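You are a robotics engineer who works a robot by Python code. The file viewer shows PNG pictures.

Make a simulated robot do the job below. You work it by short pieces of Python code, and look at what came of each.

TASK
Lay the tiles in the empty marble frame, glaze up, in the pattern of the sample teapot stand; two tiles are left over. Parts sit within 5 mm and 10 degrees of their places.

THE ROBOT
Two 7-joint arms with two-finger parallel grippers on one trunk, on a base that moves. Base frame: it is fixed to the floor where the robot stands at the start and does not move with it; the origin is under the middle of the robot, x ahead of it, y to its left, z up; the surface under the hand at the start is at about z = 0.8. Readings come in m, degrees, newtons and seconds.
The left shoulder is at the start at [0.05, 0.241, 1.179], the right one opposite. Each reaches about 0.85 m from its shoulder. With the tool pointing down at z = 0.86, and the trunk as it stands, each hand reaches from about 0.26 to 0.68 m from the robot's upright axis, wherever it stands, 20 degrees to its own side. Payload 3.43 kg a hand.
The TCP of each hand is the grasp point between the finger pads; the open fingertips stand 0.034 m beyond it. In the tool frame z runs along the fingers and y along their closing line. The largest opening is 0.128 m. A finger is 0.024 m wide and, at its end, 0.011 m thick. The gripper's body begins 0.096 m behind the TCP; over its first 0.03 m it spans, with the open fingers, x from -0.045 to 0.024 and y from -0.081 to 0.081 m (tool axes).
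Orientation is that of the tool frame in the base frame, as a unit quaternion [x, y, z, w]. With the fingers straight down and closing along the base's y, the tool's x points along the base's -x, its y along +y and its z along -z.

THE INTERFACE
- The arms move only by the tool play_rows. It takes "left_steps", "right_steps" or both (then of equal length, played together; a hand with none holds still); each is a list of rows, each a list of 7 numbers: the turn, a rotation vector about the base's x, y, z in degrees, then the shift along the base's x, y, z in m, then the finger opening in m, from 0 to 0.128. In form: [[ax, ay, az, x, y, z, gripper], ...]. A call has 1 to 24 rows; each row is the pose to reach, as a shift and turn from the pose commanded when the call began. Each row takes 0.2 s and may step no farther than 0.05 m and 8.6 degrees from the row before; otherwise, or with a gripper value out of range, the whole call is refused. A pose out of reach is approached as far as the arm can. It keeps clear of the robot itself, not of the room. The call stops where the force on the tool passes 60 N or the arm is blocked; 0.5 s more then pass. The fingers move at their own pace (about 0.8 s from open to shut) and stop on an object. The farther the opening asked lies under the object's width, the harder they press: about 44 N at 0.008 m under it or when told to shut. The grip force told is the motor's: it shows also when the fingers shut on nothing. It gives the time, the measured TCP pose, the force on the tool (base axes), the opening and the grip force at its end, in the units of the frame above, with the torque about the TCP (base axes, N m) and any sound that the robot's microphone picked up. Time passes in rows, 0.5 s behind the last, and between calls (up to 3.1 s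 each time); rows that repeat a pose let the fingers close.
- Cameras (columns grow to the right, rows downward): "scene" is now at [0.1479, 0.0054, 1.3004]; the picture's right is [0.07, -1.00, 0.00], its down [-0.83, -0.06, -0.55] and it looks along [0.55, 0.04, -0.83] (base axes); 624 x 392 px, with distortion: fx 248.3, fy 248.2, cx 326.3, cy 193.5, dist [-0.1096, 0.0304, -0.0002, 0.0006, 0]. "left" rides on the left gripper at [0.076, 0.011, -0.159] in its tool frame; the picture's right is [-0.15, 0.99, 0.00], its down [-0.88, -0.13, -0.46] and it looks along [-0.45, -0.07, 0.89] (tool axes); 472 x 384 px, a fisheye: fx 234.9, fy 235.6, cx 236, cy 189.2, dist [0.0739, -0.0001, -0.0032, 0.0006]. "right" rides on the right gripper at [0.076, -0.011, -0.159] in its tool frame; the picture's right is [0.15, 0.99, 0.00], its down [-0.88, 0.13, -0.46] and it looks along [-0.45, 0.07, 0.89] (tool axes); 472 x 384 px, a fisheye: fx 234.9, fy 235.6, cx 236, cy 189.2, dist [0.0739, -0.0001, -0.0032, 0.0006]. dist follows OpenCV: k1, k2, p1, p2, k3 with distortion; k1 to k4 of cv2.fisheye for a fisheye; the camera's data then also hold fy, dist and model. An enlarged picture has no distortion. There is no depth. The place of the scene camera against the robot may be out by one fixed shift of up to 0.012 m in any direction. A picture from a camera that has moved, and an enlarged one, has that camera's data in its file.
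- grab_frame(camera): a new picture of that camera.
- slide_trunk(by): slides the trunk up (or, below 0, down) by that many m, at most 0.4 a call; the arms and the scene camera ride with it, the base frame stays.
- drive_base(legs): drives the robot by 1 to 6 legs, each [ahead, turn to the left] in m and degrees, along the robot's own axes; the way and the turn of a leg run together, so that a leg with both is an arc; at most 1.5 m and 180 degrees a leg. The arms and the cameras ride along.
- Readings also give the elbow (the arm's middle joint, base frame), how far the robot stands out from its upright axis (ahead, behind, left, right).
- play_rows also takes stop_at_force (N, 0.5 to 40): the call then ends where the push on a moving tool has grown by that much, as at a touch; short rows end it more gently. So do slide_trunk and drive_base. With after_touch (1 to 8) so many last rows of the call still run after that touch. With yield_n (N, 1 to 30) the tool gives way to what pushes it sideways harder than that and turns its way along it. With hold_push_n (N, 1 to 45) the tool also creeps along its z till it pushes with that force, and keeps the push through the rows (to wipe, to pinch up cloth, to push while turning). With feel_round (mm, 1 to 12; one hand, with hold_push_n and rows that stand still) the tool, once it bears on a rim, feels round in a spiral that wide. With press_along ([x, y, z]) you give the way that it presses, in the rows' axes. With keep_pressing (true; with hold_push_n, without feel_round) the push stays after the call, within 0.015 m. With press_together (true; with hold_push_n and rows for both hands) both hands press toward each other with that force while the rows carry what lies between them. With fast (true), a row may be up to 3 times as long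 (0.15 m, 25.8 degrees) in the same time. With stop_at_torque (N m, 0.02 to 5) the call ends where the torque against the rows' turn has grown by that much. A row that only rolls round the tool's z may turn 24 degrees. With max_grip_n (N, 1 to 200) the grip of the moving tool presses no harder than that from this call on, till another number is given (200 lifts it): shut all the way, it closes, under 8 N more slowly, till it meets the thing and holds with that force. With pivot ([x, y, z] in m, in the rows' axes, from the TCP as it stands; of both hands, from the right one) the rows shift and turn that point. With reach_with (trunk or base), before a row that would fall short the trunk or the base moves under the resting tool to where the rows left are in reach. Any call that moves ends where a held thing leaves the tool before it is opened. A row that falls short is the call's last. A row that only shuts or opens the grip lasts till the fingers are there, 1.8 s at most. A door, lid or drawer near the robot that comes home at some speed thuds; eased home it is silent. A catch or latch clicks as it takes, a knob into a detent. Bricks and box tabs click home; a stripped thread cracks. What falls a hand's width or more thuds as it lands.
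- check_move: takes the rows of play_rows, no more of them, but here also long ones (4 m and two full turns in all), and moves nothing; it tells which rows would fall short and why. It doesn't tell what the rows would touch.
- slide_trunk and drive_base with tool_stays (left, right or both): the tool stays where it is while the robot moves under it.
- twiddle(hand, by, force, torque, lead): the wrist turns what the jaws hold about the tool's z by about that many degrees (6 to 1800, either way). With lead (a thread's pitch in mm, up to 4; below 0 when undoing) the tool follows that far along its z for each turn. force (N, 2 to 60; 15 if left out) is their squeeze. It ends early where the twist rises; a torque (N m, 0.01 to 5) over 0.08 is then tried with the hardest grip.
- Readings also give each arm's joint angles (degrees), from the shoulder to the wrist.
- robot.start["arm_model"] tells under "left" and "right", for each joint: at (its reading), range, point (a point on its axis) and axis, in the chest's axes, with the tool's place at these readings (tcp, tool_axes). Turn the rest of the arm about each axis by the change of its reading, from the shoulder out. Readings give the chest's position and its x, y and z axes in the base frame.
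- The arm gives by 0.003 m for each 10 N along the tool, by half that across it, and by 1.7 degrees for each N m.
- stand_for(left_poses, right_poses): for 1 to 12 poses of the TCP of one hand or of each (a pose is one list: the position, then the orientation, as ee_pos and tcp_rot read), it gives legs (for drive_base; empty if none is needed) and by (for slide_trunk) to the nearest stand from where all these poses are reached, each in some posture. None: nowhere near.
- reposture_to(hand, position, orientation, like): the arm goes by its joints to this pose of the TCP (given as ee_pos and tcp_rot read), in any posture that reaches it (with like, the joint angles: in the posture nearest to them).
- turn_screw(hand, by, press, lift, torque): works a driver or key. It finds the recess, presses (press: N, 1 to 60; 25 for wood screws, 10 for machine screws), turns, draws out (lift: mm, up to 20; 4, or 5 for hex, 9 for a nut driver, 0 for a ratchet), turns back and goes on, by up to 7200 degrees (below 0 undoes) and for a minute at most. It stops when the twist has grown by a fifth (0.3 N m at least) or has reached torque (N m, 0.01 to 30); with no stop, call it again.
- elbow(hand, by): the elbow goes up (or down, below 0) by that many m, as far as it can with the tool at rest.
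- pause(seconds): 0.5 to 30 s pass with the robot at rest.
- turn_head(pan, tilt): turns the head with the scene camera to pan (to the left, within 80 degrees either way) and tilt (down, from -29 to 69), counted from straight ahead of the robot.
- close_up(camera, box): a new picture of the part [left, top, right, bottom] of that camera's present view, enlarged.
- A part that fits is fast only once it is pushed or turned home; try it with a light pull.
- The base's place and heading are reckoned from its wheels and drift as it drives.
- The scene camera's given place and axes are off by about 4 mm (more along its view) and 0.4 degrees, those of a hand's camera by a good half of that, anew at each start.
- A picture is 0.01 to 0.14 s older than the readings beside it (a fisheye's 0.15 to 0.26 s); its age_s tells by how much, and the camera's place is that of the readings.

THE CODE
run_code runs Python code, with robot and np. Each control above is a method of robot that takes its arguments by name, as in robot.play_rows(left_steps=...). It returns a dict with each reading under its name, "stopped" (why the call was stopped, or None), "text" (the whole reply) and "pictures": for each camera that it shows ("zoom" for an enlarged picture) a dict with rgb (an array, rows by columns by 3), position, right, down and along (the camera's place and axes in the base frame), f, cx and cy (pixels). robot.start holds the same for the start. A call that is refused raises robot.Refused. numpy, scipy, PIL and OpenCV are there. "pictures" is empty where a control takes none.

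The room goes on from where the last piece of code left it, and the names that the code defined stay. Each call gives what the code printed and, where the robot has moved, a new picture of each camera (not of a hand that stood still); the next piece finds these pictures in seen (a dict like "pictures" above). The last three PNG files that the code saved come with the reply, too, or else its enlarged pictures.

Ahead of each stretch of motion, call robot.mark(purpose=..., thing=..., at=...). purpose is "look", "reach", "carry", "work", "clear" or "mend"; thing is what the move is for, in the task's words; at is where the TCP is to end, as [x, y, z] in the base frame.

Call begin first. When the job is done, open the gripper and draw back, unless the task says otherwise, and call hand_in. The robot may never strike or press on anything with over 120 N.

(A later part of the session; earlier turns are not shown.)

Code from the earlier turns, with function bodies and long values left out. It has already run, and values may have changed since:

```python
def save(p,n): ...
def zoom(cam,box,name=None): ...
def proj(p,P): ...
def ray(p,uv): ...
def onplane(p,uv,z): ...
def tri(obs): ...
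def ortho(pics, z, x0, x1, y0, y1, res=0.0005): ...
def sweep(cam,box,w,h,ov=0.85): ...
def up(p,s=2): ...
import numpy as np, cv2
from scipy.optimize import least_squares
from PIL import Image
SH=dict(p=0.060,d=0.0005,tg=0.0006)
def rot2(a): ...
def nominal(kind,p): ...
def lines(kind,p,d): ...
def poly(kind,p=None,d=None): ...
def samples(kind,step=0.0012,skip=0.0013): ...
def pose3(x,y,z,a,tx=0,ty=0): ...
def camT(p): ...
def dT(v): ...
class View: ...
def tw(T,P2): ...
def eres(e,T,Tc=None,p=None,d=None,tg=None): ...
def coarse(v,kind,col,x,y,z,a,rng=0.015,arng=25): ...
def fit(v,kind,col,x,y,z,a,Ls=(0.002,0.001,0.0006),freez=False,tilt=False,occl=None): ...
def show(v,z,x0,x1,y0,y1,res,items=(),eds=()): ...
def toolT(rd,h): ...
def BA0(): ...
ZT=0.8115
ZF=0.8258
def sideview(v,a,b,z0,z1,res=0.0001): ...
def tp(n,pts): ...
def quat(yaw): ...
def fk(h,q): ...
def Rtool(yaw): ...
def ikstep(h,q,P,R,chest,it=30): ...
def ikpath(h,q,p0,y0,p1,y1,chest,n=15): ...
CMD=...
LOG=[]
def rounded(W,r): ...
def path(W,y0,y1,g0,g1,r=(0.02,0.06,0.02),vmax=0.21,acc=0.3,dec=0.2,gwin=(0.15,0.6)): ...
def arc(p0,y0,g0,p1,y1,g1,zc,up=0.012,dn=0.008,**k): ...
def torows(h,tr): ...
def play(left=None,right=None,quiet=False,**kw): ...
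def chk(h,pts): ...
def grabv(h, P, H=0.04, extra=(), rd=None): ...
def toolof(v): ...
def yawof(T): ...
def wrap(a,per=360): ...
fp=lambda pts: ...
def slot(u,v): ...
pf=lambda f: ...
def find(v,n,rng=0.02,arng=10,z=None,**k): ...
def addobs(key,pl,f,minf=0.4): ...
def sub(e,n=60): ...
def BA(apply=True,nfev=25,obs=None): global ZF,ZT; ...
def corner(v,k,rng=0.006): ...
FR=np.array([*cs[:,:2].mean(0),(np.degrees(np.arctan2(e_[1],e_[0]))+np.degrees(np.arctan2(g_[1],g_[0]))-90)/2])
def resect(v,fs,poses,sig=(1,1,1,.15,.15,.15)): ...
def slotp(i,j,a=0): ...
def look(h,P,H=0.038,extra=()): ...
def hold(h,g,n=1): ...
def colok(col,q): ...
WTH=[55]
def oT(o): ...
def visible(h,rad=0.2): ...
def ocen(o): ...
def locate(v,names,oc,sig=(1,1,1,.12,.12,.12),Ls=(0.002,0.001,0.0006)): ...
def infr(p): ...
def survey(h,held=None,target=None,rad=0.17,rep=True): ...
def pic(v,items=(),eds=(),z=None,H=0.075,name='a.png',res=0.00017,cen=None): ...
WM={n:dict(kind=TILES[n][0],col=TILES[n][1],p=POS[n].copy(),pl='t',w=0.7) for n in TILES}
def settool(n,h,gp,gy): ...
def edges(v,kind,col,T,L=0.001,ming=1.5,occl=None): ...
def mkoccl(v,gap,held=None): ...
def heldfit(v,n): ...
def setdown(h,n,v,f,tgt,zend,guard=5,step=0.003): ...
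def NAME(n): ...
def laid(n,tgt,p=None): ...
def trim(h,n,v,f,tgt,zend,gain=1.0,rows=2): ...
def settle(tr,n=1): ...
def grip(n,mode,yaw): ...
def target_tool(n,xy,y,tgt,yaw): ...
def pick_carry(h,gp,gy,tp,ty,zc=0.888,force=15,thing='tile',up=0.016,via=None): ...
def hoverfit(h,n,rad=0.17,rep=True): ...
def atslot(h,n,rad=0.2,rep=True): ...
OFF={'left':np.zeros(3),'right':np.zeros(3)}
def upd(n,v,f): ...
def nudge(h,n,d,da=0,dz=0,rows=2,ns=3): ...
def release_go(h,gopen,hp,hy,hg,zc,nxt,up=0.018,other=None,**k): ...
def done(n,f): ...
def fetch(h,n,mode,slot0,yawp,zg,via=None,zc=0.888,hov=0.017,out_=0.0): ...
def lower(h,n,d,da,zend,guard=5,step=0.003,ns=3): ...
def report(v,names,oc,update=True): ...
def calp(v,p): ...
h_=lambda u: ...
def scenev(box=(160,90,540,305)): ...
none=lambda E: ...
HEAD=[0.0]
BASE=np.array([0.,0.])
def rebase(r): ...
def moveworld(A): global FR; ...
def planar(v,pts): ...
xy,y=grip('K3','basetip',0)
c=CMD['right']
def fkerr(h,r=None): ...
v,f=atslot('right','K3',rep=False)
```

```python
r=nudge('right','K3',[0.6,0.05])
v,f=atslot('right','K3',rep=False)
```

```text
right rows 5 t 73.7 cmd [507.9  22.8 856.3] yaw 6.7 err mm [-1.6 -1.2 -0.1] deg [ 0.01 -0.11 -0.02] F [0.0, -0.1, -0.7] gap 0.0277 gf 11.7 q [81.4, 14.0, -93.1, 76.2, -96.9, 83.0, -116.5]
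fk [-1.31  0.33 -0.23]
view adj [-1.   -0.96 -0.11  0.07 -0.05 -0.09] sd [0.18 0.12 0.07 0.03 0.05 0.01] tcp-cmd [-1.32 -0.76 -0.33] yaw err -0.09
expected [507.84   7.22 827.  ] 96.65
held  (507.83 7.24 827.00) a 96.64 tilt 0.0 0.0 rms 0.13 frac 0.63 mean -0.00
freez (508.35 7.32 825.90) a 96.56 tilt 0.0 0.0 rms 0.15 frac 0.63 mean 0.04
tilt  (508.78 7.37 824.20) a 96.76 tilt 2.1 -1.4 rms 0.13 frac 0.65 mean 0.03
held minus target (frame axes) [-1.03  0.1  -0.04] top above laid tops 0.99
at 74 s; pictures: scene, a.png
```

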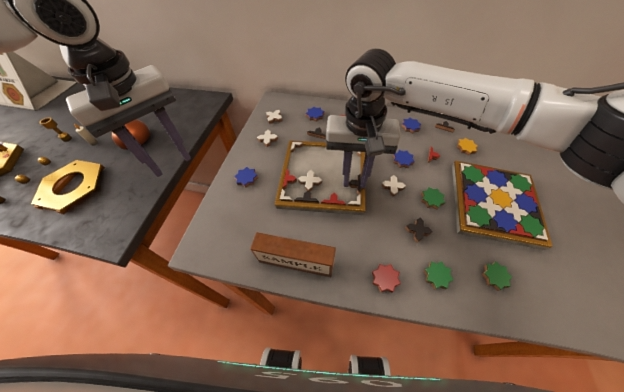

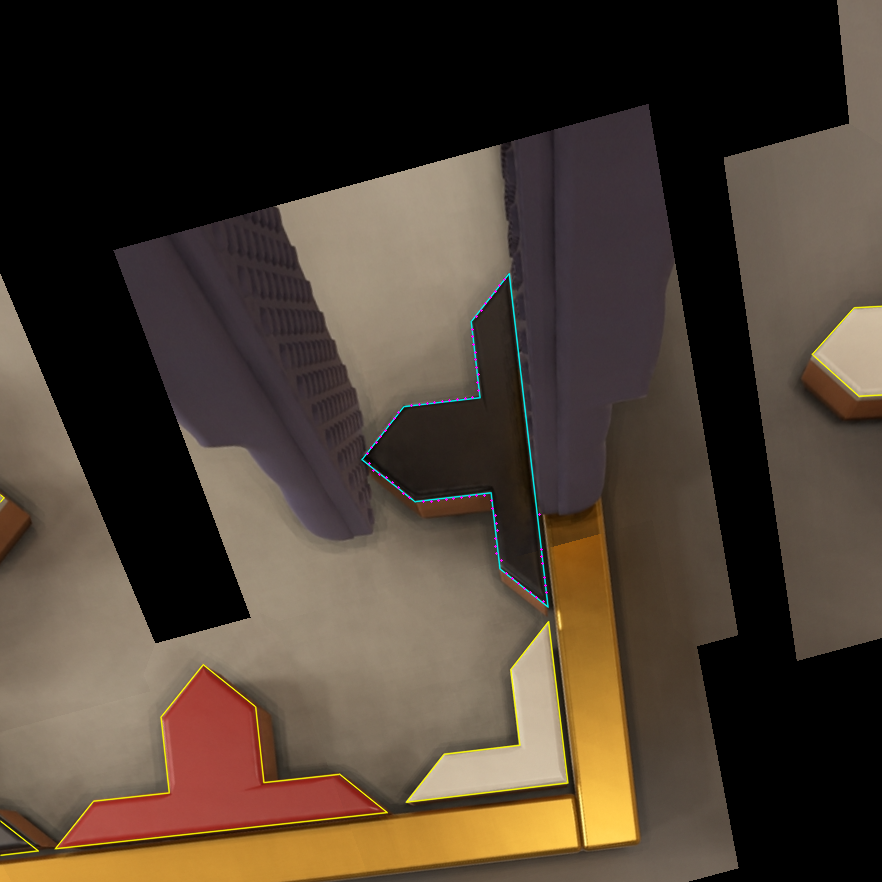

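```python
r=nudge('right','K3',[0.45,0.05],rows=1,ns=3)
v,f=atslot('right','K3',rep=False)
```

```text
right rows 4 t 74.6 cmd [508.3  22.9 856.3] yaw 6.7 err mm [-1.1  0.3 -0.5] deg [ 0.12 -0.11 -0.02] F [0.0, -0.3, 0.4] gap 0.0277 gf 13.0 q [81.4, 13.9, -93.1, 75.9, -96.9, 83.0, -116.7]
fk [-0.71  0.25 -0.35]
view adj [-0.8  -0.26 -0.32 -0.06 -0.06 -0.11] sd [0.18 0.12 0.07 0.03 0.05 0.01] tcp-cmd [-0.75 -0.53 -0.36] yaw err -0.09
expected [508.85   7.49 826.97] 96.64
held  (508.83 7.36 826.97) a 96.51 tilt 0.0 0.0 rms 0.13 frac 0.66 mean 0.01
freez (509.26 7.46 825.95) a 96.46 tilt 0.0 0.0 rms 0.14 frac 0.64 mean 0.05
tilt  (509.90 7.60 823.35) a 96.89 tilt 3.5 -1.9 rms 0.13 frac 0.65 mean 0.02
held minus target (frame axes) [-0.03  0.1  -0.17] top above laid tops 0.96
at 75 s; pictures: scene, a.png
```

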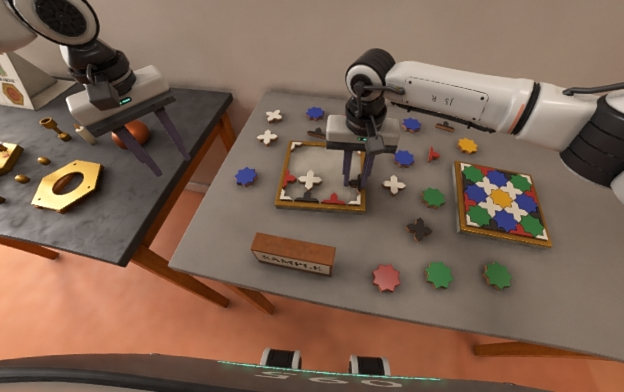

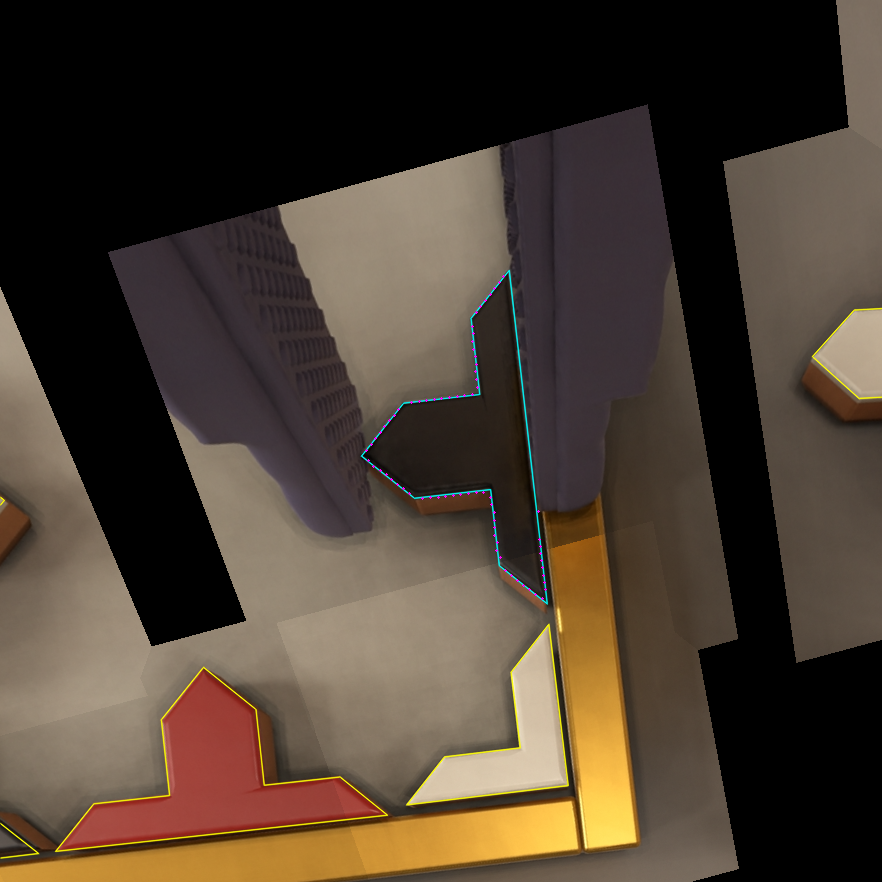

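```python
done('K3',f)
OFF['right']=np.array([-0.0005,-0.0006,-0.0003])
xy,y=grip('W4','cross',-30); print(xy,y)
r=release_go('right',0.036,[*(xy-OFF['right'][:2]),0.866],y,0.058,0.882,NAME('W4'),up=0.012)
v,f=hoverfit('right','W4',rad=0.2)
```

```text
[ 0.531 -0.073] -41.88455306555029
opened 0.0355 75.4
right rows 11 t 77.8 cmd [531.4 -71.9 866. ] yaw -41.9 err mm [ 0.2 -1.4 -0.6] deg [ 0.11 -0.04  0.05] F [-0.3, 1.2, 0.2] gap 0.0578 gf 0.2 q [81.4, 28.6, -90.9, 82.7, -96.8, 84.0, -76.3]
view adj [ 0.06 -1.57  1.04 -0.17  0.04 -0.2 ] sd [0.21 0.23 0.1  0.06 0.05 0.02] tcp-cmd [-0.08 -2.19  0.73] yaw err -0.17
W4 coarse 1.00 (530.72 -72.38 811.81) a 3.17 tilt 0.0 0.0 rms 0.07 frac 0.99 mean 0.03 was [530.917 -72.512   3.115]
   R3 d [-0.04 -0.06 -0.1 ] frac 0.53 rms 0.14 off slot [-1.29  0.   -0.55] (weak)
   K3 d [0.38 0.13 0.08] frac 1.00 rms 0.07 off slot [ 0.37 -0.21 -0.09] 
   c0 d [-0.06  0.12 -0.23] frac 1.00 rms 0.11 
   c1 d [ 0.03 -0.   -0.04] frac 0.81 rms 0.08
at 78 s; pictures: scene, right, a.png
```

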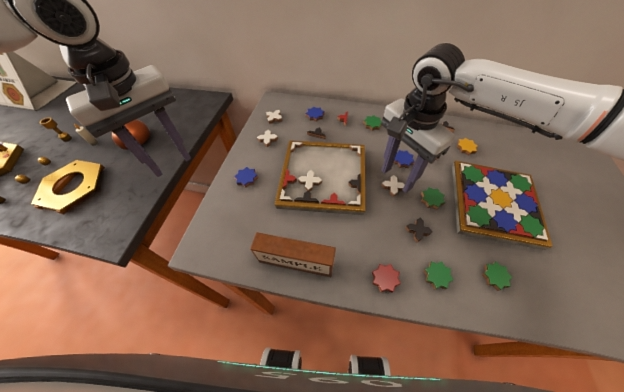

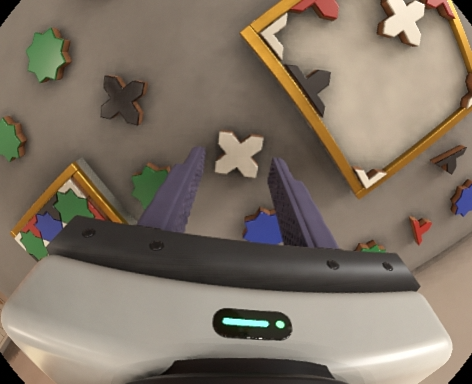

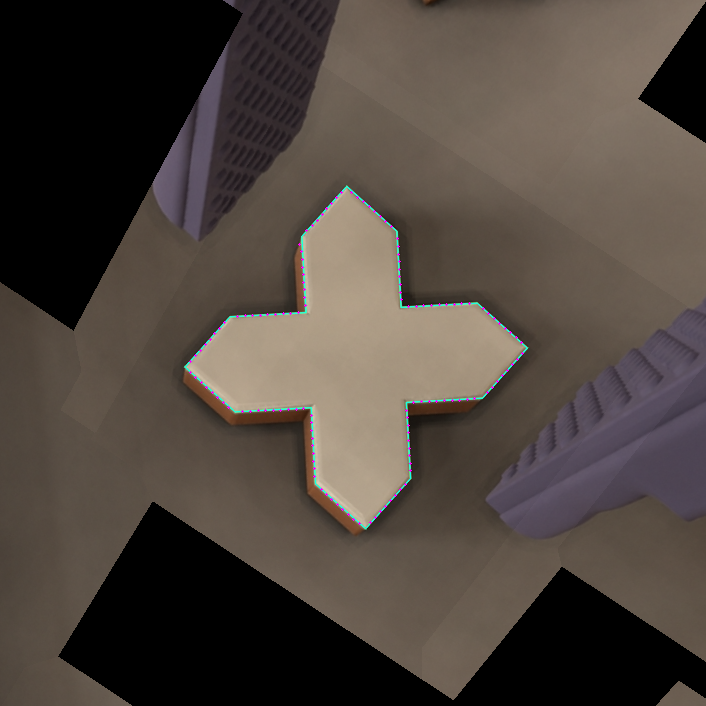

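```python
v,f=fetch('right','W4','cross',slotp(-0.5,-0.5,0),-38,0.8365,zc=0.885)
```

```text
grip [ 0.531 -0.072] -41.832428996973604 -> [0.502 0.067] -38.326448464736075
right rows 6 t 80.7 cmd [531.2 -71.8 836.8] yaw -41.8 err mm [0.1 0.2 0.4] deg [ 0.11 -0.04 -0.  ] F [-1.1, 0.1, -0.5] gap 0.0406 gf 13.3 q [78.7, 27.6, -92.1, 80.8, -98.8, 81.1, -76.8]
right rows 14 t 83.6 cmd [502.4  67.9 868. ] yaw -38.3 err mm [ 0.4  1.4 -0.7] deg [-0.03  0.25 -0.21] F [-1.0, 0.8, -0.8] gap 0.0406 gf 12.5 q [81.4, 5.9, -91.1, 69.0, -97.1, 85.3, -70.8]
fk [-0.16  1.1  -1.23]
view adj [ 0.33  0.34 -1.05 -0.11 -0.06  0.05] sd [0.12 0.17 0.08 0.04 0.03 0.02] tcp-cmd [ 0.86  0.5  -1.37] yaw err -0.23
   W3 d [-0.05 -0.04  0.02] frac 1.00 rms 0.11 off slot [ 0.05 -0.73 -0.13] 
   R3 d [ 0.05  0.11 -0.03] frac 0.93 rms 0.11 off slot [-1.19  0.16 -0.48] 
   R4 d [0.04 0.07 0.08] frac 1.00 rms 0.06 off slot [ 0.35 -0.01 -0.07] 
   K4 d [-0.28  1.03 -0.26] frac 0.90 rms 0.15 off slot [-1.26  0.79 -0.16] (weak)
   c0 d [-0.03  0.03 -0.16] frac 0.86 rms 0.09 
   c2 d [ 0.08 -0.28 -0.16] frac 0.95 rms 0.09 
   c3 d [-0.04  0.04 -0.01] frac 1.00 rms 0.12 
expected [503.15  68.3  841.95] 6.45
held  (502.89 68.71 841.95) a 6.95 tilt 0.0 0.0 rms 0.13 frac 0.48 mean 0.07
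freez (502.46 68.86 843.31) a 6.74 tilt 0.0 0.0 rms 0.12 frac 0.49 mean -0.00
tilt  (502.89 68.58 841.95) a 6.69 tilt -0.6 -1.6 rms 0.07 frac 0.49 mean 0.00
held minus target (frame axes) [1.2  1.33 0.28] top above laid tops 15.93
at 84 s; pictures: scene, right, a.png
```

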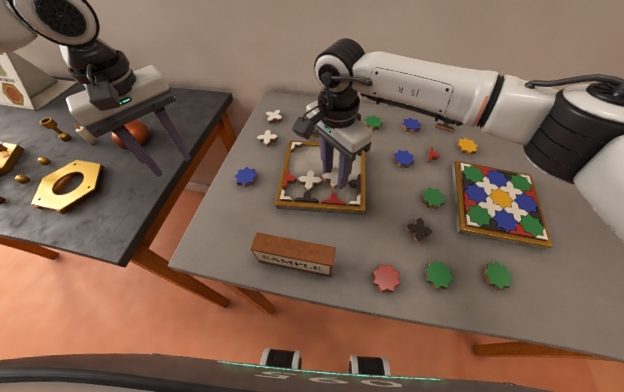

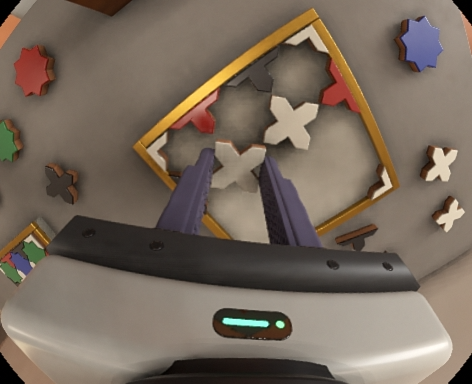

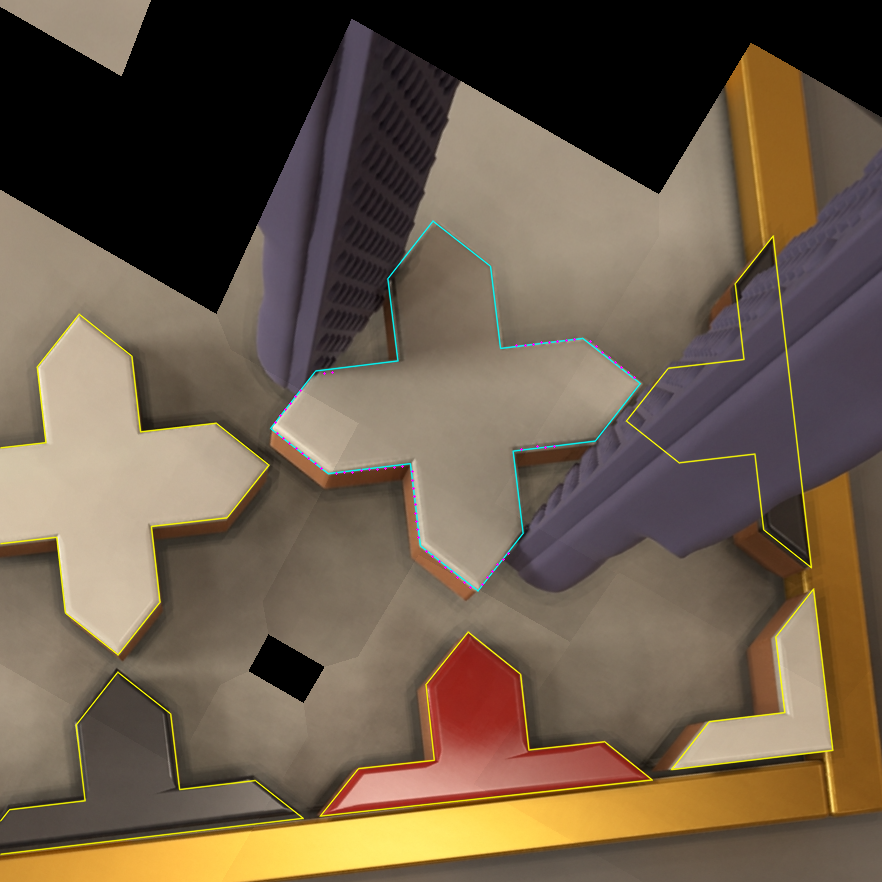

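```python
upd('W4',v,f); WTH[0]=45
r=lower('right','W4',[0.2,-0.55],-0.15,0.8513)
v,f=atslot('right','W4',rep=False)
```

```text
right rows 12 t 86.2 cmd [502.6  67.3 851.3] yaw -38.5 err mm [-0.3  1.2 -0.8] deg [-0.03  0.25 -0.06] F [0.7, 0.3, -0.4] gap 0.0406 gf 12.5 q [80.0, 5.9, -91.9, 68.5, -98.1, 83.8, -71.0]
fk [-0.27  0.3  -0.07]
view adj [ 0.02 -0.05 -0.66 -0.01 -0.11  0.03] sd [0.11 0.16 0.08 0.04 0.03 0.02] tcp-cmd [ 0.01 -0.19 -0.6 ] yaw err -0.11
expected [502.22  67.48 826.02] 6.92
held  (502.48 67.14 826.02) a 6.46 tilt 0.0 0.0 rms 0.12 frac 0.56 mean 0.04
freez (501.55 67.53 827.90) a 6.48 tilt 0.0 0.0 rms 0.13 frac 0.71 mean 0.05
tilt  (502.09 67.37 826.61) a 6.62 tilt -0.1 -1.8 rms 0.13 frac 0.74 mean 0.04
held minus target (frame axes) [ 0.61 -0.18 -0.22] top above laid tops 0.00
at 86 s; pictures: scene, right, a.png
```

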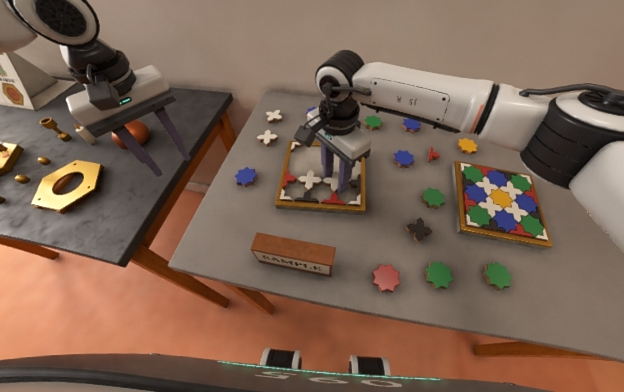

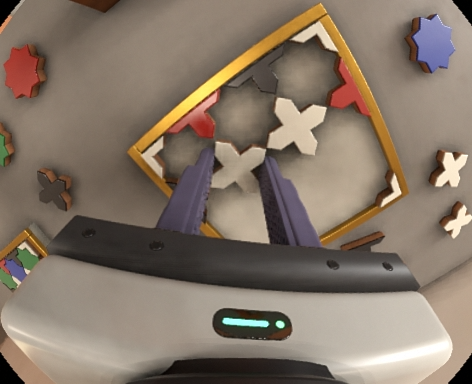

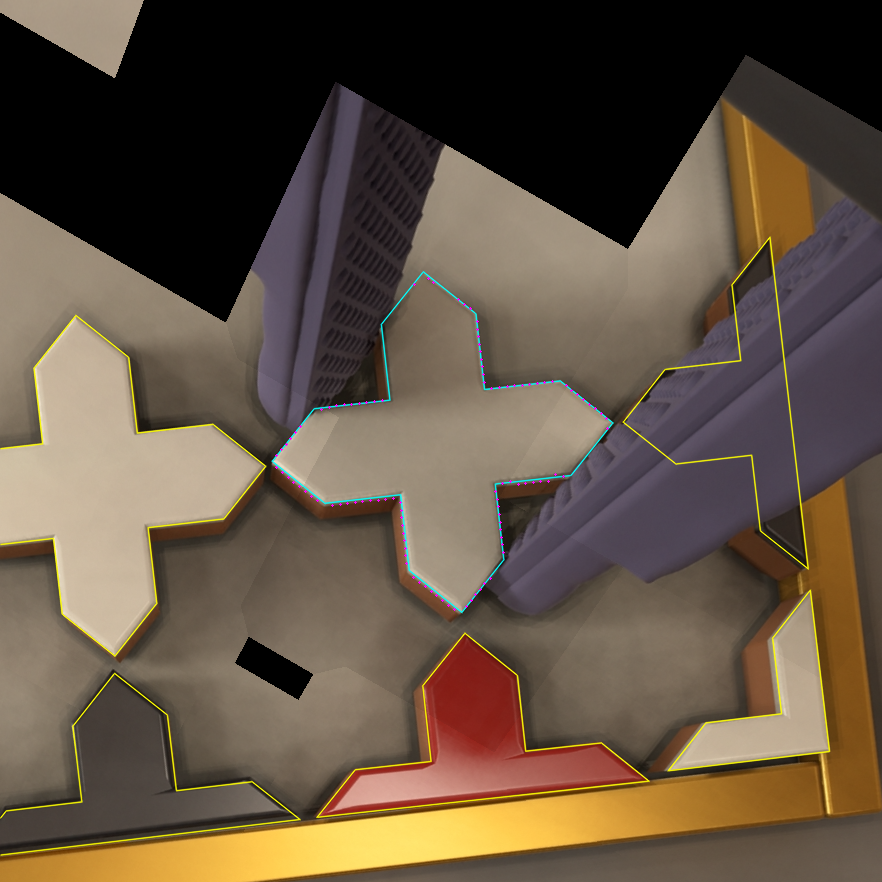

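```python
laid('W4',WM['W4']['slot0'],[0.5023,0.0673,6.5])
OFF['right']=np.array([-0.0003,-0.0005,-0.0004])
xy,y=grip('G3','star',-30); print(xy,y)
r=release_go('right',0.05,[*(xy-OFF['right'][:2]),0.864],y,0.068,0.888,NAME('G3'),up=0.018,dec=0.15)
v,f=hoverfit('right','G3',rad=0.2)
for tg_ in (0.0002,0.0006,0.001,0.0014):
    def fn(q): return eres(f['e'],pose3(q[0]*1e-3,q[1]*1e-3,ZT,q[2]),d=q[3]*1e-3,tg=tg_)
    s=least_squares(fn,[f['x']*1e3,f['y']*1e3,f['a'],0.7],loss='cauchy',f_scale=0.1); print(tg_,s.x,np.median(np.abs(s.fun)))
```

```text
[ 0.328 -0.172] -34.921758184328645
opened 0.0497 87.0
right rows 14 t 89.9 cmd [ 328.6 -171.4  864. ] yaw -34.9 err mm [-3.1 -0.7  0.4] deg [ 0.07  0.22 -0.24] F [0.0, 0.1, 0.2] gap 0.0677 gf 0.1 q [78.9, 59.5, -96.4, 135.8, -105.2, 83.0, -60.1]
view adj [-1.29 -0.08  1.62  0.    0.03  0.05] sd [0.41 0.43 0.29 0.1  0.11 0.07] tcp-cmd [-1.82 -0.36  1.12] yaw err -0.12
G3 coarse 0.99 (328.25 -171.87 811.81) a -12.33 tilt 0.0 0.0 rms 0.09 frac 1.00 mean -0.06 was [ 328.273 -171.867  -12.422]
0.0002 [ 328.246 -171.857  -12.369    0.817] 0.050102047317510265
0.0006 [ 328.289 -171.882  -12.377    0.846] 0.03808182931748075
0.001 [ 328.335 -171.902  -12.38     0.872] 0.024121280727072467
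0.0014 [ 328.382 -171.921  -12.377    0.898] 0.0226800472886314
at 90 s; pictures: scene, right, a.png
```

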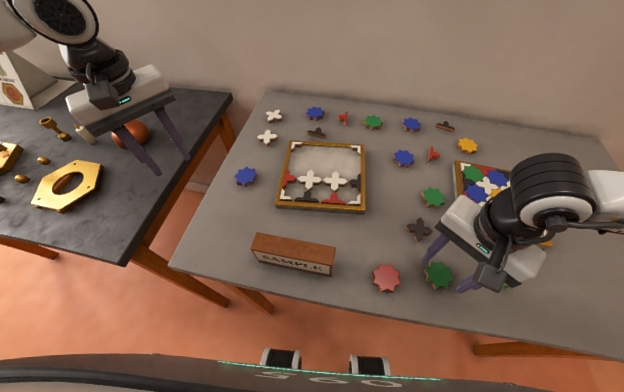

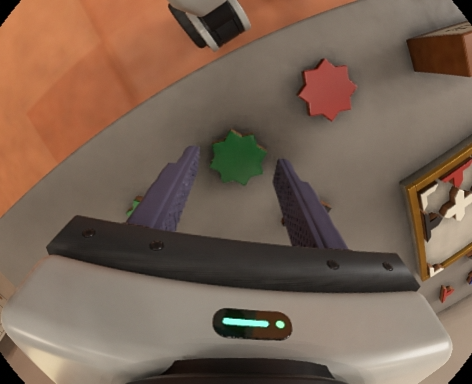

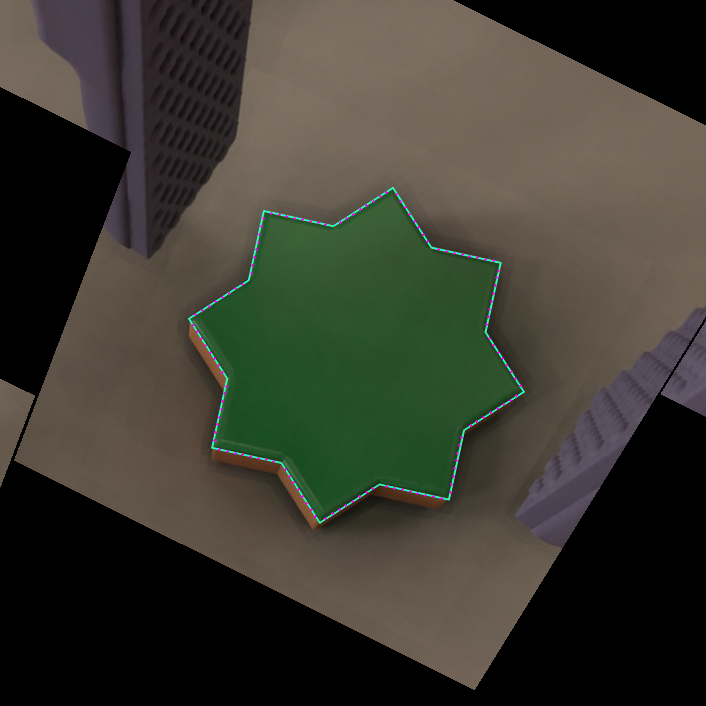

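```python
SH.update(p=0.0602,d=0.0008,tg=0.0012)
WM['G3']['p']=np.array([0.32835,-0.1719,-12.38])
v,f=fetch('right','G3','star',slotp(-1,-1,0),-16,0.8408,zc=0.892,hov=0.0172)
```

```text
grip [ 0.328 -0.172] -34.88 -> [0.476 0.034] -15.826448464736075
right rows 5 t 92.7 cmd [ 328.6 -171.4  841.2] yaw -34.9 err mm [-1.7 -1.3  0.2] deg [ 0.14  0.08 -0.29] F [0.0, -0.4, 0.1] gap 0.0528 gf 13.2 q [76.0, 59.0, -98.1, 134.2, -109.2, 80.8, -60.4]
right rows 17 t 96.2 cmd [475.8  34.5 872.6] yaw -15.8 err mm [ 0.6  0.3 -0.9] deg [-0.11  0.02  0.2 ] F [0.3, -0.6, -0.4] gap 0.0528 gf 12.6 q [82.9, 14.4, -92.5, 83.4, -96.4, 85.0, -87.6]
fk [ 0.16 -0.39 -0.37]
view adj [-0.13 -1.16 -1.04  0.08 -0.06 -0.04] sd [0.13 0.16 0.07 0.03 0.04 0.01] tcp-cmd [ 0.11 -1.09 -1.32] yaw err 0.06
   W3 d [-0.03  0.05  0.06] frac 0.76 rms 0.12 off slot [ 0.08 -0.65 -0.09] 
   R3 d [ 0.03 -0.11 -0.09] frac 0.96 rms 0.11 off slot [-1.23 -0.06 -0.54] 
   R4 d [0.02 0.05 0.  ] frac 0.69 rms 0.10 off slot [ 0.32 -0.03 -0.14] 
   K3 d [-0.34  0.14 -0.03] frac 0.58 rms 0.07 off slot [ 0.04 -0.03 -0.12] 
   K4 d [ 0.82 -0.06  0.19] frac 0.90 rms 0.09 off slot [-0.29 -0.43  0.29] 
   c0 d [-0.25  0.03 -0.9 ] frac 0.59 rms 0.09 
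   c2 d [ 0.1  -0.33 -0.19] frac 0.50 rms 0.03 (weak)
   c3 d [-0.01 -0.04 -0.05] frac 0.88 rms 0.08 
expected [475.95  33.44 842.29] 6.73
held  (476.12 33.37 842.29) a 6.56 tilt 0.0 0.0 rms 0.09 frac 0.95 mean -0.01
freez (476.10 33.37 842.38) a 6.57 tilt 0.0 0.0 rms 0.09 frac 0.95 mean -0.02
tilt  (476.23 33.37 841.97) a 6.47 tilt -0.5 -0.5 rms 0.08 frac 0.96 mean -0.02
held minus target (frame axes) [ 0.51 -0.66 -0.11] top above laid tops 16.28
at 96 s; pictures: scene, right, a.png
```

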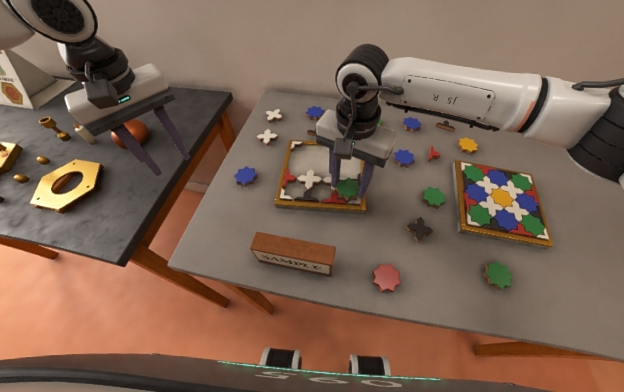

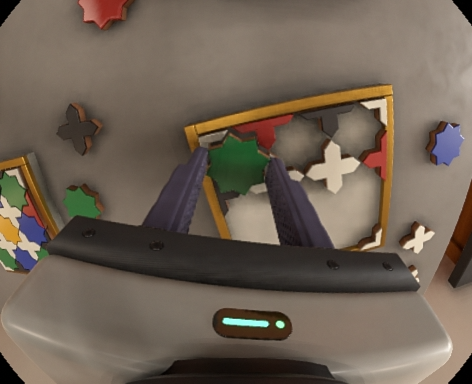

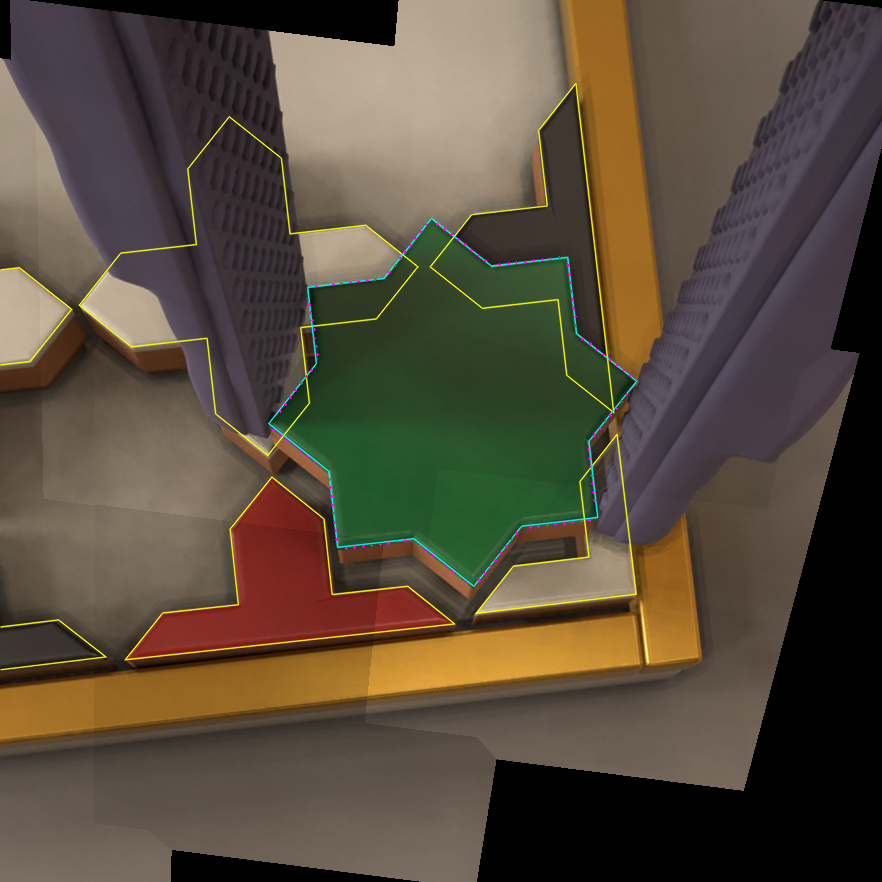

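```python
upd('G3',v,f)
r=lower('right','G3',[-0.1,0.1],0.05,0.8613,guard=4,step=0.002,ns=2)
v,f=atslot('right','G3')
```

```text
right rows 10 t 98.4 cmd [475.7  34.6 861.3] yaw -15.8 err mm [-1.1 -1.1  1.7] deg [-0.11  0.02  0.15] F [0.8, -0.1, 0.2] gap 0.0528 gf 12.6 q [82.0, 14.4, -93.1, 83.3, -97.2, 84.1, -87.5]
fk [-0.73 -1.11  0.92]
view adj [-1.22 -1.17 -0.22  0.09 -0.12  0.09] sd [0.18 0.16 0.07 0.03 0.05 0.01] tcp-cmd [-1.12 -1.24  0.06] yaw err 0.01
   W3 d [-0.1   0.    0.04] frac 0.71 rms 0.12 off slot [ 0.   -0.68 -0.11] 
   R3 d [ 0.11 -0.13 -0.12] frac 0.78 rms 0.10 off slot [-1.15 -0.09 -0.57] 
   R4 d [ 0.07  0.07 -0.02] frac 0.70 rms 0.12 off slot [ 0.37 -0.01 -0.17] 
   K3 d [-0.06  0.02 -0.1 ] frac 0.64 rms 0.08 off slot [-0.02 -0.   -0.22] 
   K4 d [ 0.08  0.04 -0.02] frac 0.93 rms 0.10 off slot [-0.21 -0.4   0.27] 
   c0 d [-0.19  0.05 -0.17] frac 0.31 rms 0.06 (weak)
   c3 d [ 0.02 -0.02  0.01] frac 0.88 rms 0.09 
expected [474.82  33.29 832.37] 6.56
held  (474.79 33.24 832.37) a 6.47 tilt 0.0 0.0 rms 0.10 frac 0.97 mean -0.02
freez (474.79 33.24 832.35) a 6.47 tilt 0.0 0.0 rms 0.10 frac 0.97 mean -0.02
tilt  (474.93 33.24 831.92) a 6.35 tilt -0.8 -0.5 rms 0.08 frac 0.97 mean -0.01
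held minus target (frame axes) [-0.83 -0.63 -0.21] top above laid tops 6.36
at 98 s; pictures: scene, right, a.png
```

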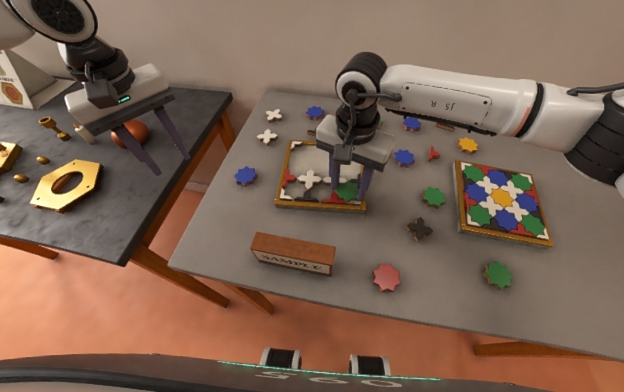

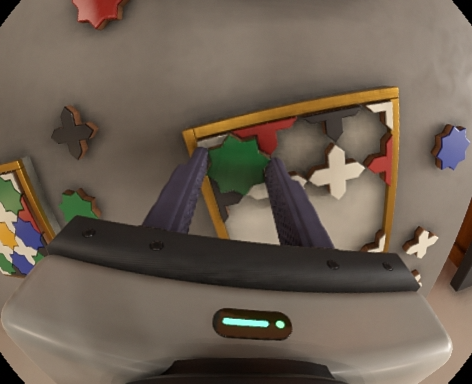

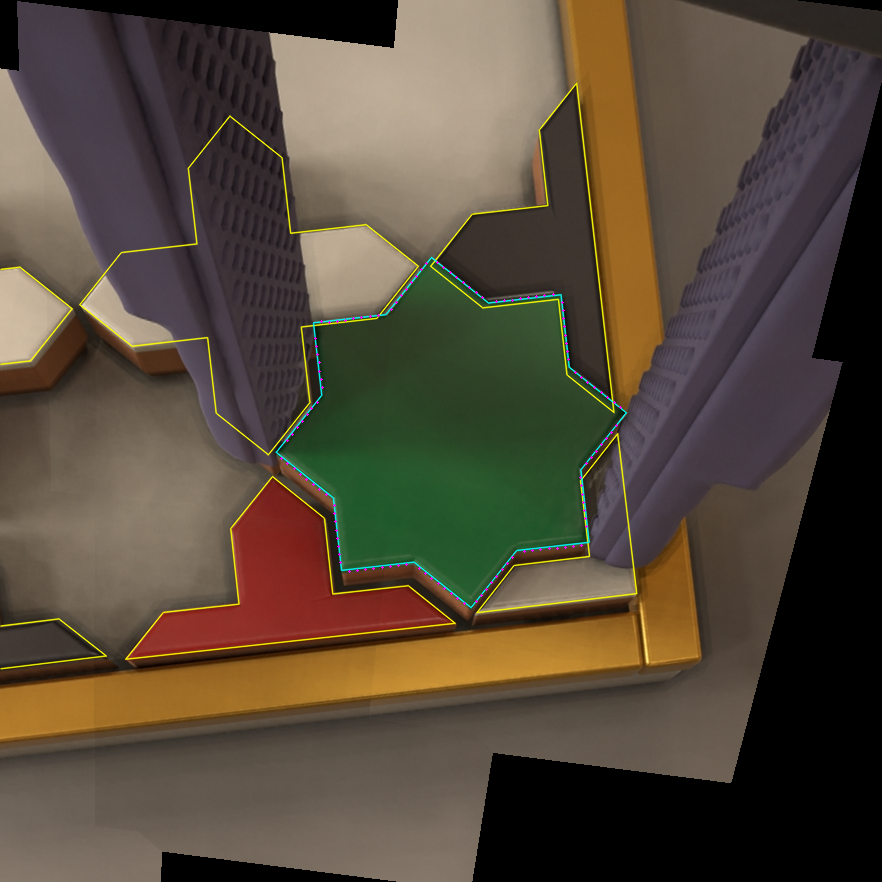

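```python
done('G3',f)
xy,y=grip('G4','star',-20); print(xy,y)
r=release_go('right',0.061,[*(xy-OFF['right'][:2]),0.864],y,0.068,0.888,NAME('G4'),up=0.008,dec=0.15)
print(LOG[-2]['text'].split('\n')[-3:])
v,f=hoverfit('right','G4',rad=0.2)
def scheck(box=None,name='b.png'):
    b=robot.grab_frame(camera='scene')['pictures']['scene']; uv=proj(b,np.array([[*slotp(i,j)[:2],ZF] for i in(-1.9,1.9) for j in(-1.9,1.9)])); lo=uv.min(0); hi=uv.max(0)
    vs=View('scene',sweep('scene',[lo[0],lo[1],max(hi[0],lo[0]+104),max(hi[1],lo[1]+65)],104,65)); vs.fits={}
    names=[n for n in WM if WM[n]['pl']=='f']; u,sd=locate(vs,names,none,sig=(2,2,2,.15,.15,.15),Ls=(0.003,0.0015,0.0008)); print('scene adj',u.round(2))
    report(vs,[n for n in names if n[0]!='c'],none,update=False)
    Image.fromarray(show(vs,ZF,FR[0]-0.125,FR[0]+0.125,FR[1]-0.125,FR[1]+0.125,0.00025)).save(name); return vs
vs=scheck()
```

```text
[ 0.347 -0.294] -21.284123949711585
opened 0.061 99.2
right rows 16 t 102.5 cmd [ 347.2 -293.4  864. ] yaw -21.3 err mm [ 0.9 -0.6 -0.5] deg [-0.15 -0.2   0.08] F [-0.2, -0.6, -0.2] gap 0.0678 gf 0.1 q [77.8, 83.4, -95.1, 132.2, -103.1, 78.4, -101.3]
['chest position: [0.0002, -0.0007, 1.1752]', 'chest axes: [[0.992, 0.1265, 0.0], [-0.1265, 0.992, 0.0], [0.0, 0.0, 1.0]]', 'head pan, tilt: [4.0, 56.3]']
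view adj [-0.74 -0.79  0.93 -0.   -0.02  0.16] sd [0.31 0.4  0.33 0.09 0.07 0.04] tcp-cmd [-0.62 -0.98  0.96] yaw err 0.08
G4 coarse 0.99 (346.86 -293.80 811.81) a 1.14 tilt 0.0 0.0 rms 0.06 frac 1.00 mean 0.04 was [ 346.888 -293.883    1.216]
scene adj [-2.89 -0.51 -2.24  0.03 -0.26 -0.04]
   G3 d [-0.25 -0.01  0.12] frac 0.79 rms 0.05 off slot [-1.09 -0.61 -0.09] 
   W3 d [-0.39  0.01  0.04] frac 0.74 rms 0.11 off slot [-0.29 -0.64 -0.11] 
   W4 d [-0.39 -0.1   0.03] frac 0.69 rms 0.12 off slot [ 0.05 -0.06 -0.15] 
   R3 d [-0.24 -0.12  0.13] frac 0.58 rms 0.11 off slot [-1.5  -0.04 -0.32] 
   R4 d [-0.27  0.08  0.04] frac 0.79 rms 0.07 off slot [ 0.03  0.04 -0.11] 
   K3 d [-0.09 -0.12 -0.09] frac 0.72 rms 0.07 off slot [-0.12 -0.12 -0.32] 
   K4 d [-0.53  0.15 -0.09] frac 0.59 rms 0.08 off slot [-0.72 -0.19  0.18]
at 103 s; pictures: scene, right, a.png, b.png
```

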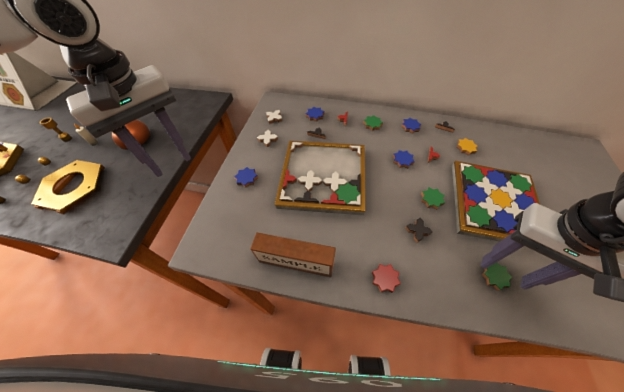

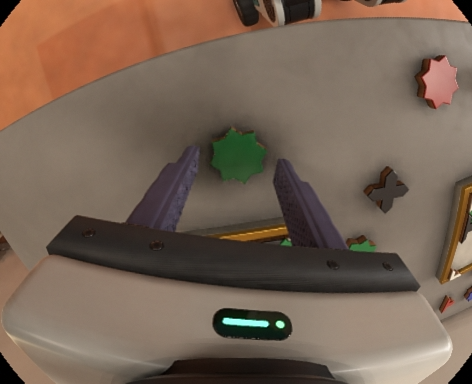

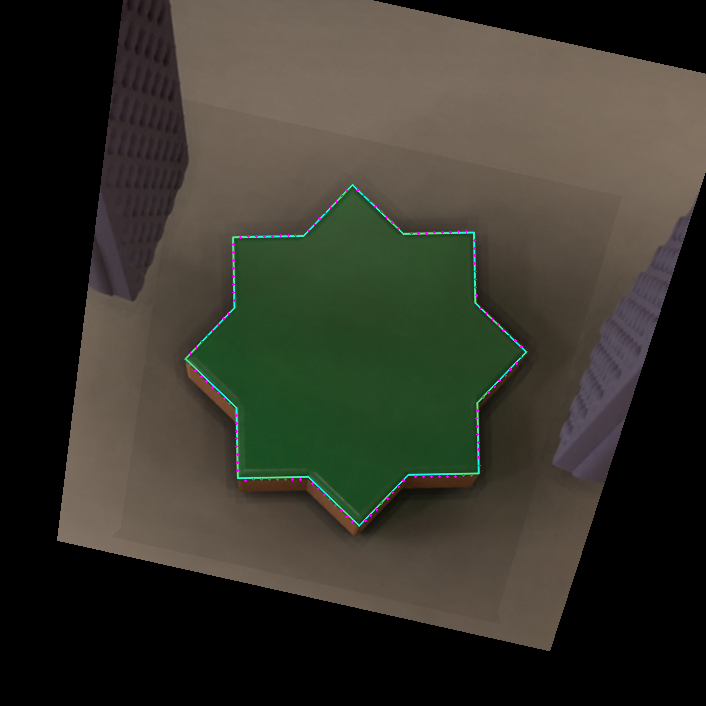

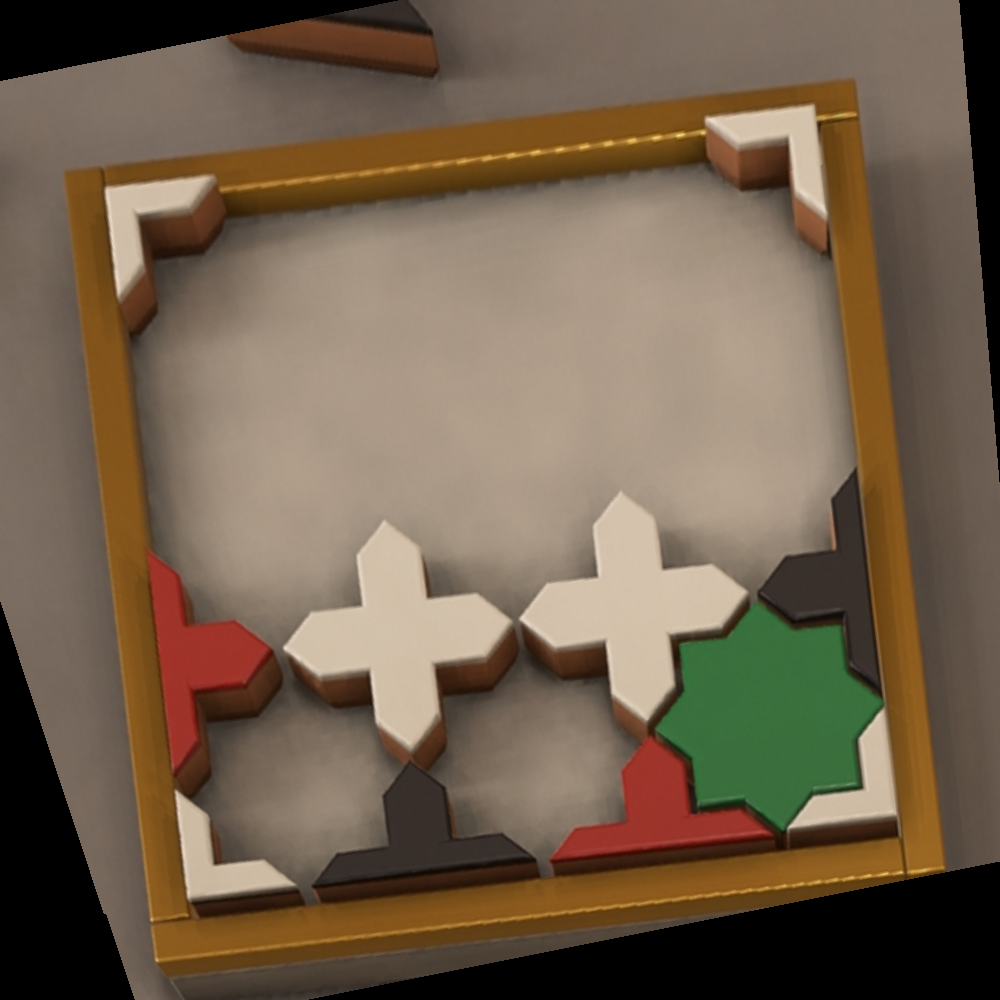

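```python
s=slotp(-1,1); t=chk('right',[([0.347,-0.294,0.89],-21),([0.42,0.0,0.892],-18),([*s[:2],0.892],-16),([*s[:2],0.861],-16)]); print(t)
assert 'every row' in t
v,f=fetch('right','G4','star',slotp(-1,1,0),-16,0.8408,zc=0.892,hov=0.0172)
```

```text
every row is in reach
grip [ 0.347 -0.294] -21.362778530737458 -> [0.462 0.153] -15.826448464736075
right rows 5 t 105.1 cmd [ 347.2 -293.3  841.2] yaw -21.4 err mm [ 0.6 -1.2  0.8] deg [ 0.11 -0.02  0.16] F [0.2, 1.2, 0.1] gap 0.0529 gf 12.6 q [74.8, 82.5, -96.7, 130.5, -106.0, 74.7, -101.3]
right rows 21 t 109.4 cmd [461.9 153.7 872.6] yaw -15.8 err mm [ 1.3 -1.8 -0.2] deg [-0.02 -0.11 -0.04] F [-0.4, 0.3, -1.9] gap 0.0529 gf 13.0 q [83.2, -7.8, -92.9, 60.9, -95.2, 85.0, -87.9]
fk [ 1.09 -1.62  1.77]
view adj [ 1.03 -1.4  -0.3  -0.02 -0.07 -0.11] sd [0.3  0.18 0.17 0.04 0.08 0.02] tcp-cmd [ 1.59 -2.34 -0.48] yaw err -0.08
   G3 d [ 0.08 -0.04  0.15] frac 0.64 rms 0.13 off slot [-0.76 -0.69 -0.06] 
   W3 d [-0.02  0.04  0.1 ] frac 0.42 rms 0.05 off slot [ 0.09 -0.65 -0.05] (weak)
   R3 d [ 0.09 -0.03 -0.11] frac 1.00 rms 0.12 off slot [-1.16  0.01 -0.57] 
   K3 d [ 0.08 -0.01  0.12] frac 0.32 rms 0.06 off slot [ 0.07 -0.02 -0.1 ] (weak)
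   K4 d [-0.01  0.12  0.01] frac 0.65 rms 0.12 off slot [-0.21 -0.27  0.28] (weak)
   c0 d [-0.1   0.1  -0.25] frac 0.78 rms 0.13 
   c3 d [-0.07  0.02 -0.07] frac 1.00 rms 0.13 
expected [463.65 151.27 843.14] 6.6
held  (463.85 151.26 843.14) a 6.49 tilt 0.0 0.0 rms 0.11 frac 0.97 mean 0.06
freez (463.61 151.28 843.87) a 6.52 tilt 0.0 0.0 rms 0.09 frac 0.97 mean -0.02
tilt  (463.74 151.27 843.50) a 6.54 tilt 0.2 -0.5 rms 0.08 frac 0.97 mean -0.01
held minus target (frame axes) [ 2.02 -2.15 -0.19] top above laid tops 17.12
at 109 s; pictures: scene, right, a.png
```

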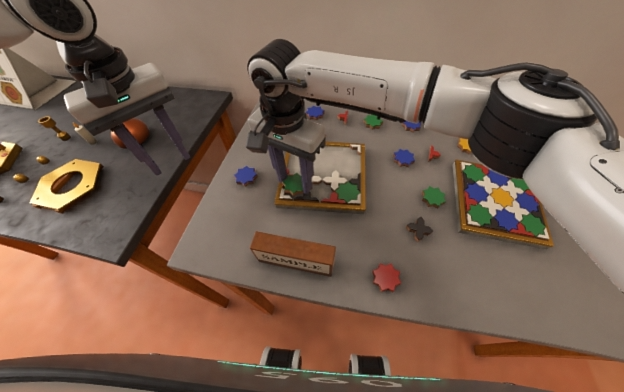

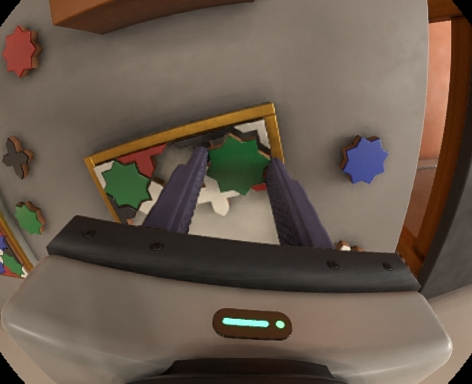

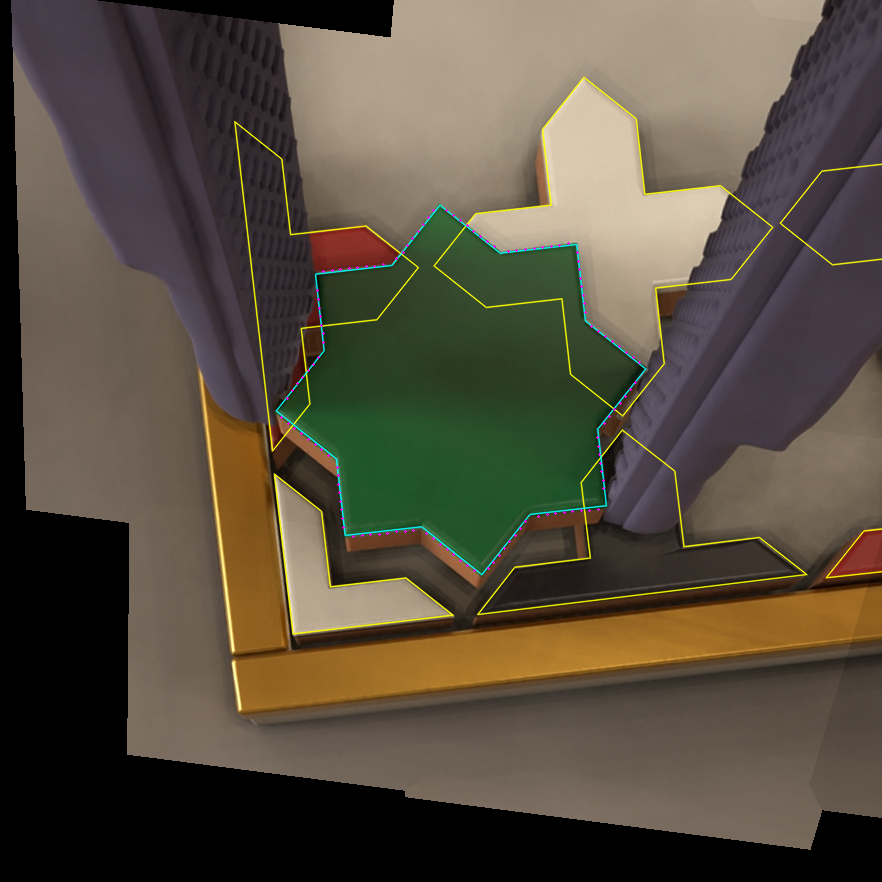

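```python
upd('G4',v,f)
r=nudge('right','G4',[-1.3,1.1],da=0.15,dz=-2.5,rows=3,ns=2)
v,f=atslot('right','G4',rep=False)
```

```text
right rows 5 t 110.5 cmd [460.6 154.8 870.1] yaw -15.7 err mm [ 1.  -1.5  0.6] deg [-0.02 -0.11 -0.19] F [-0.2, 0.3, -0.4] gap 0.0529 gf 13.2 q [83.0, -8.1, -93.0, 60.6, -95.3, 84.8, -87.7]
fk [ 1.53 -1.01  2.39]
view adj [ 0.7  -0.58  0.21  0.   -0.14 -0.06] sd [0.29 0.18 0.17 0.04 0.08 0.02] tcp-cmd [ 1.25 -1.25  0.27] yaw err -0.22
expected [462.17 153.46 841.39] 6.49
held  (462.17 153.44 841.39) a 6.45 tilt 0.0 0.0 rms 0.10 frac 0.96 mean 0.05
freez (461.96 153.47 841.98) a 6.46 tilt 0.0 0.0 rms 0.07 frac 0.95 mean -0.01
tilt  (462.07 153.45 841.66) a 6.49 tilt 0.2 -0.4 rms 0.07 frac 0.95 mean -0.01
held minus target (frame axes) [ 0.6   0.22 -0.22] top above laid tops 15.37
at 111 s; pictures: scene, a.png
```

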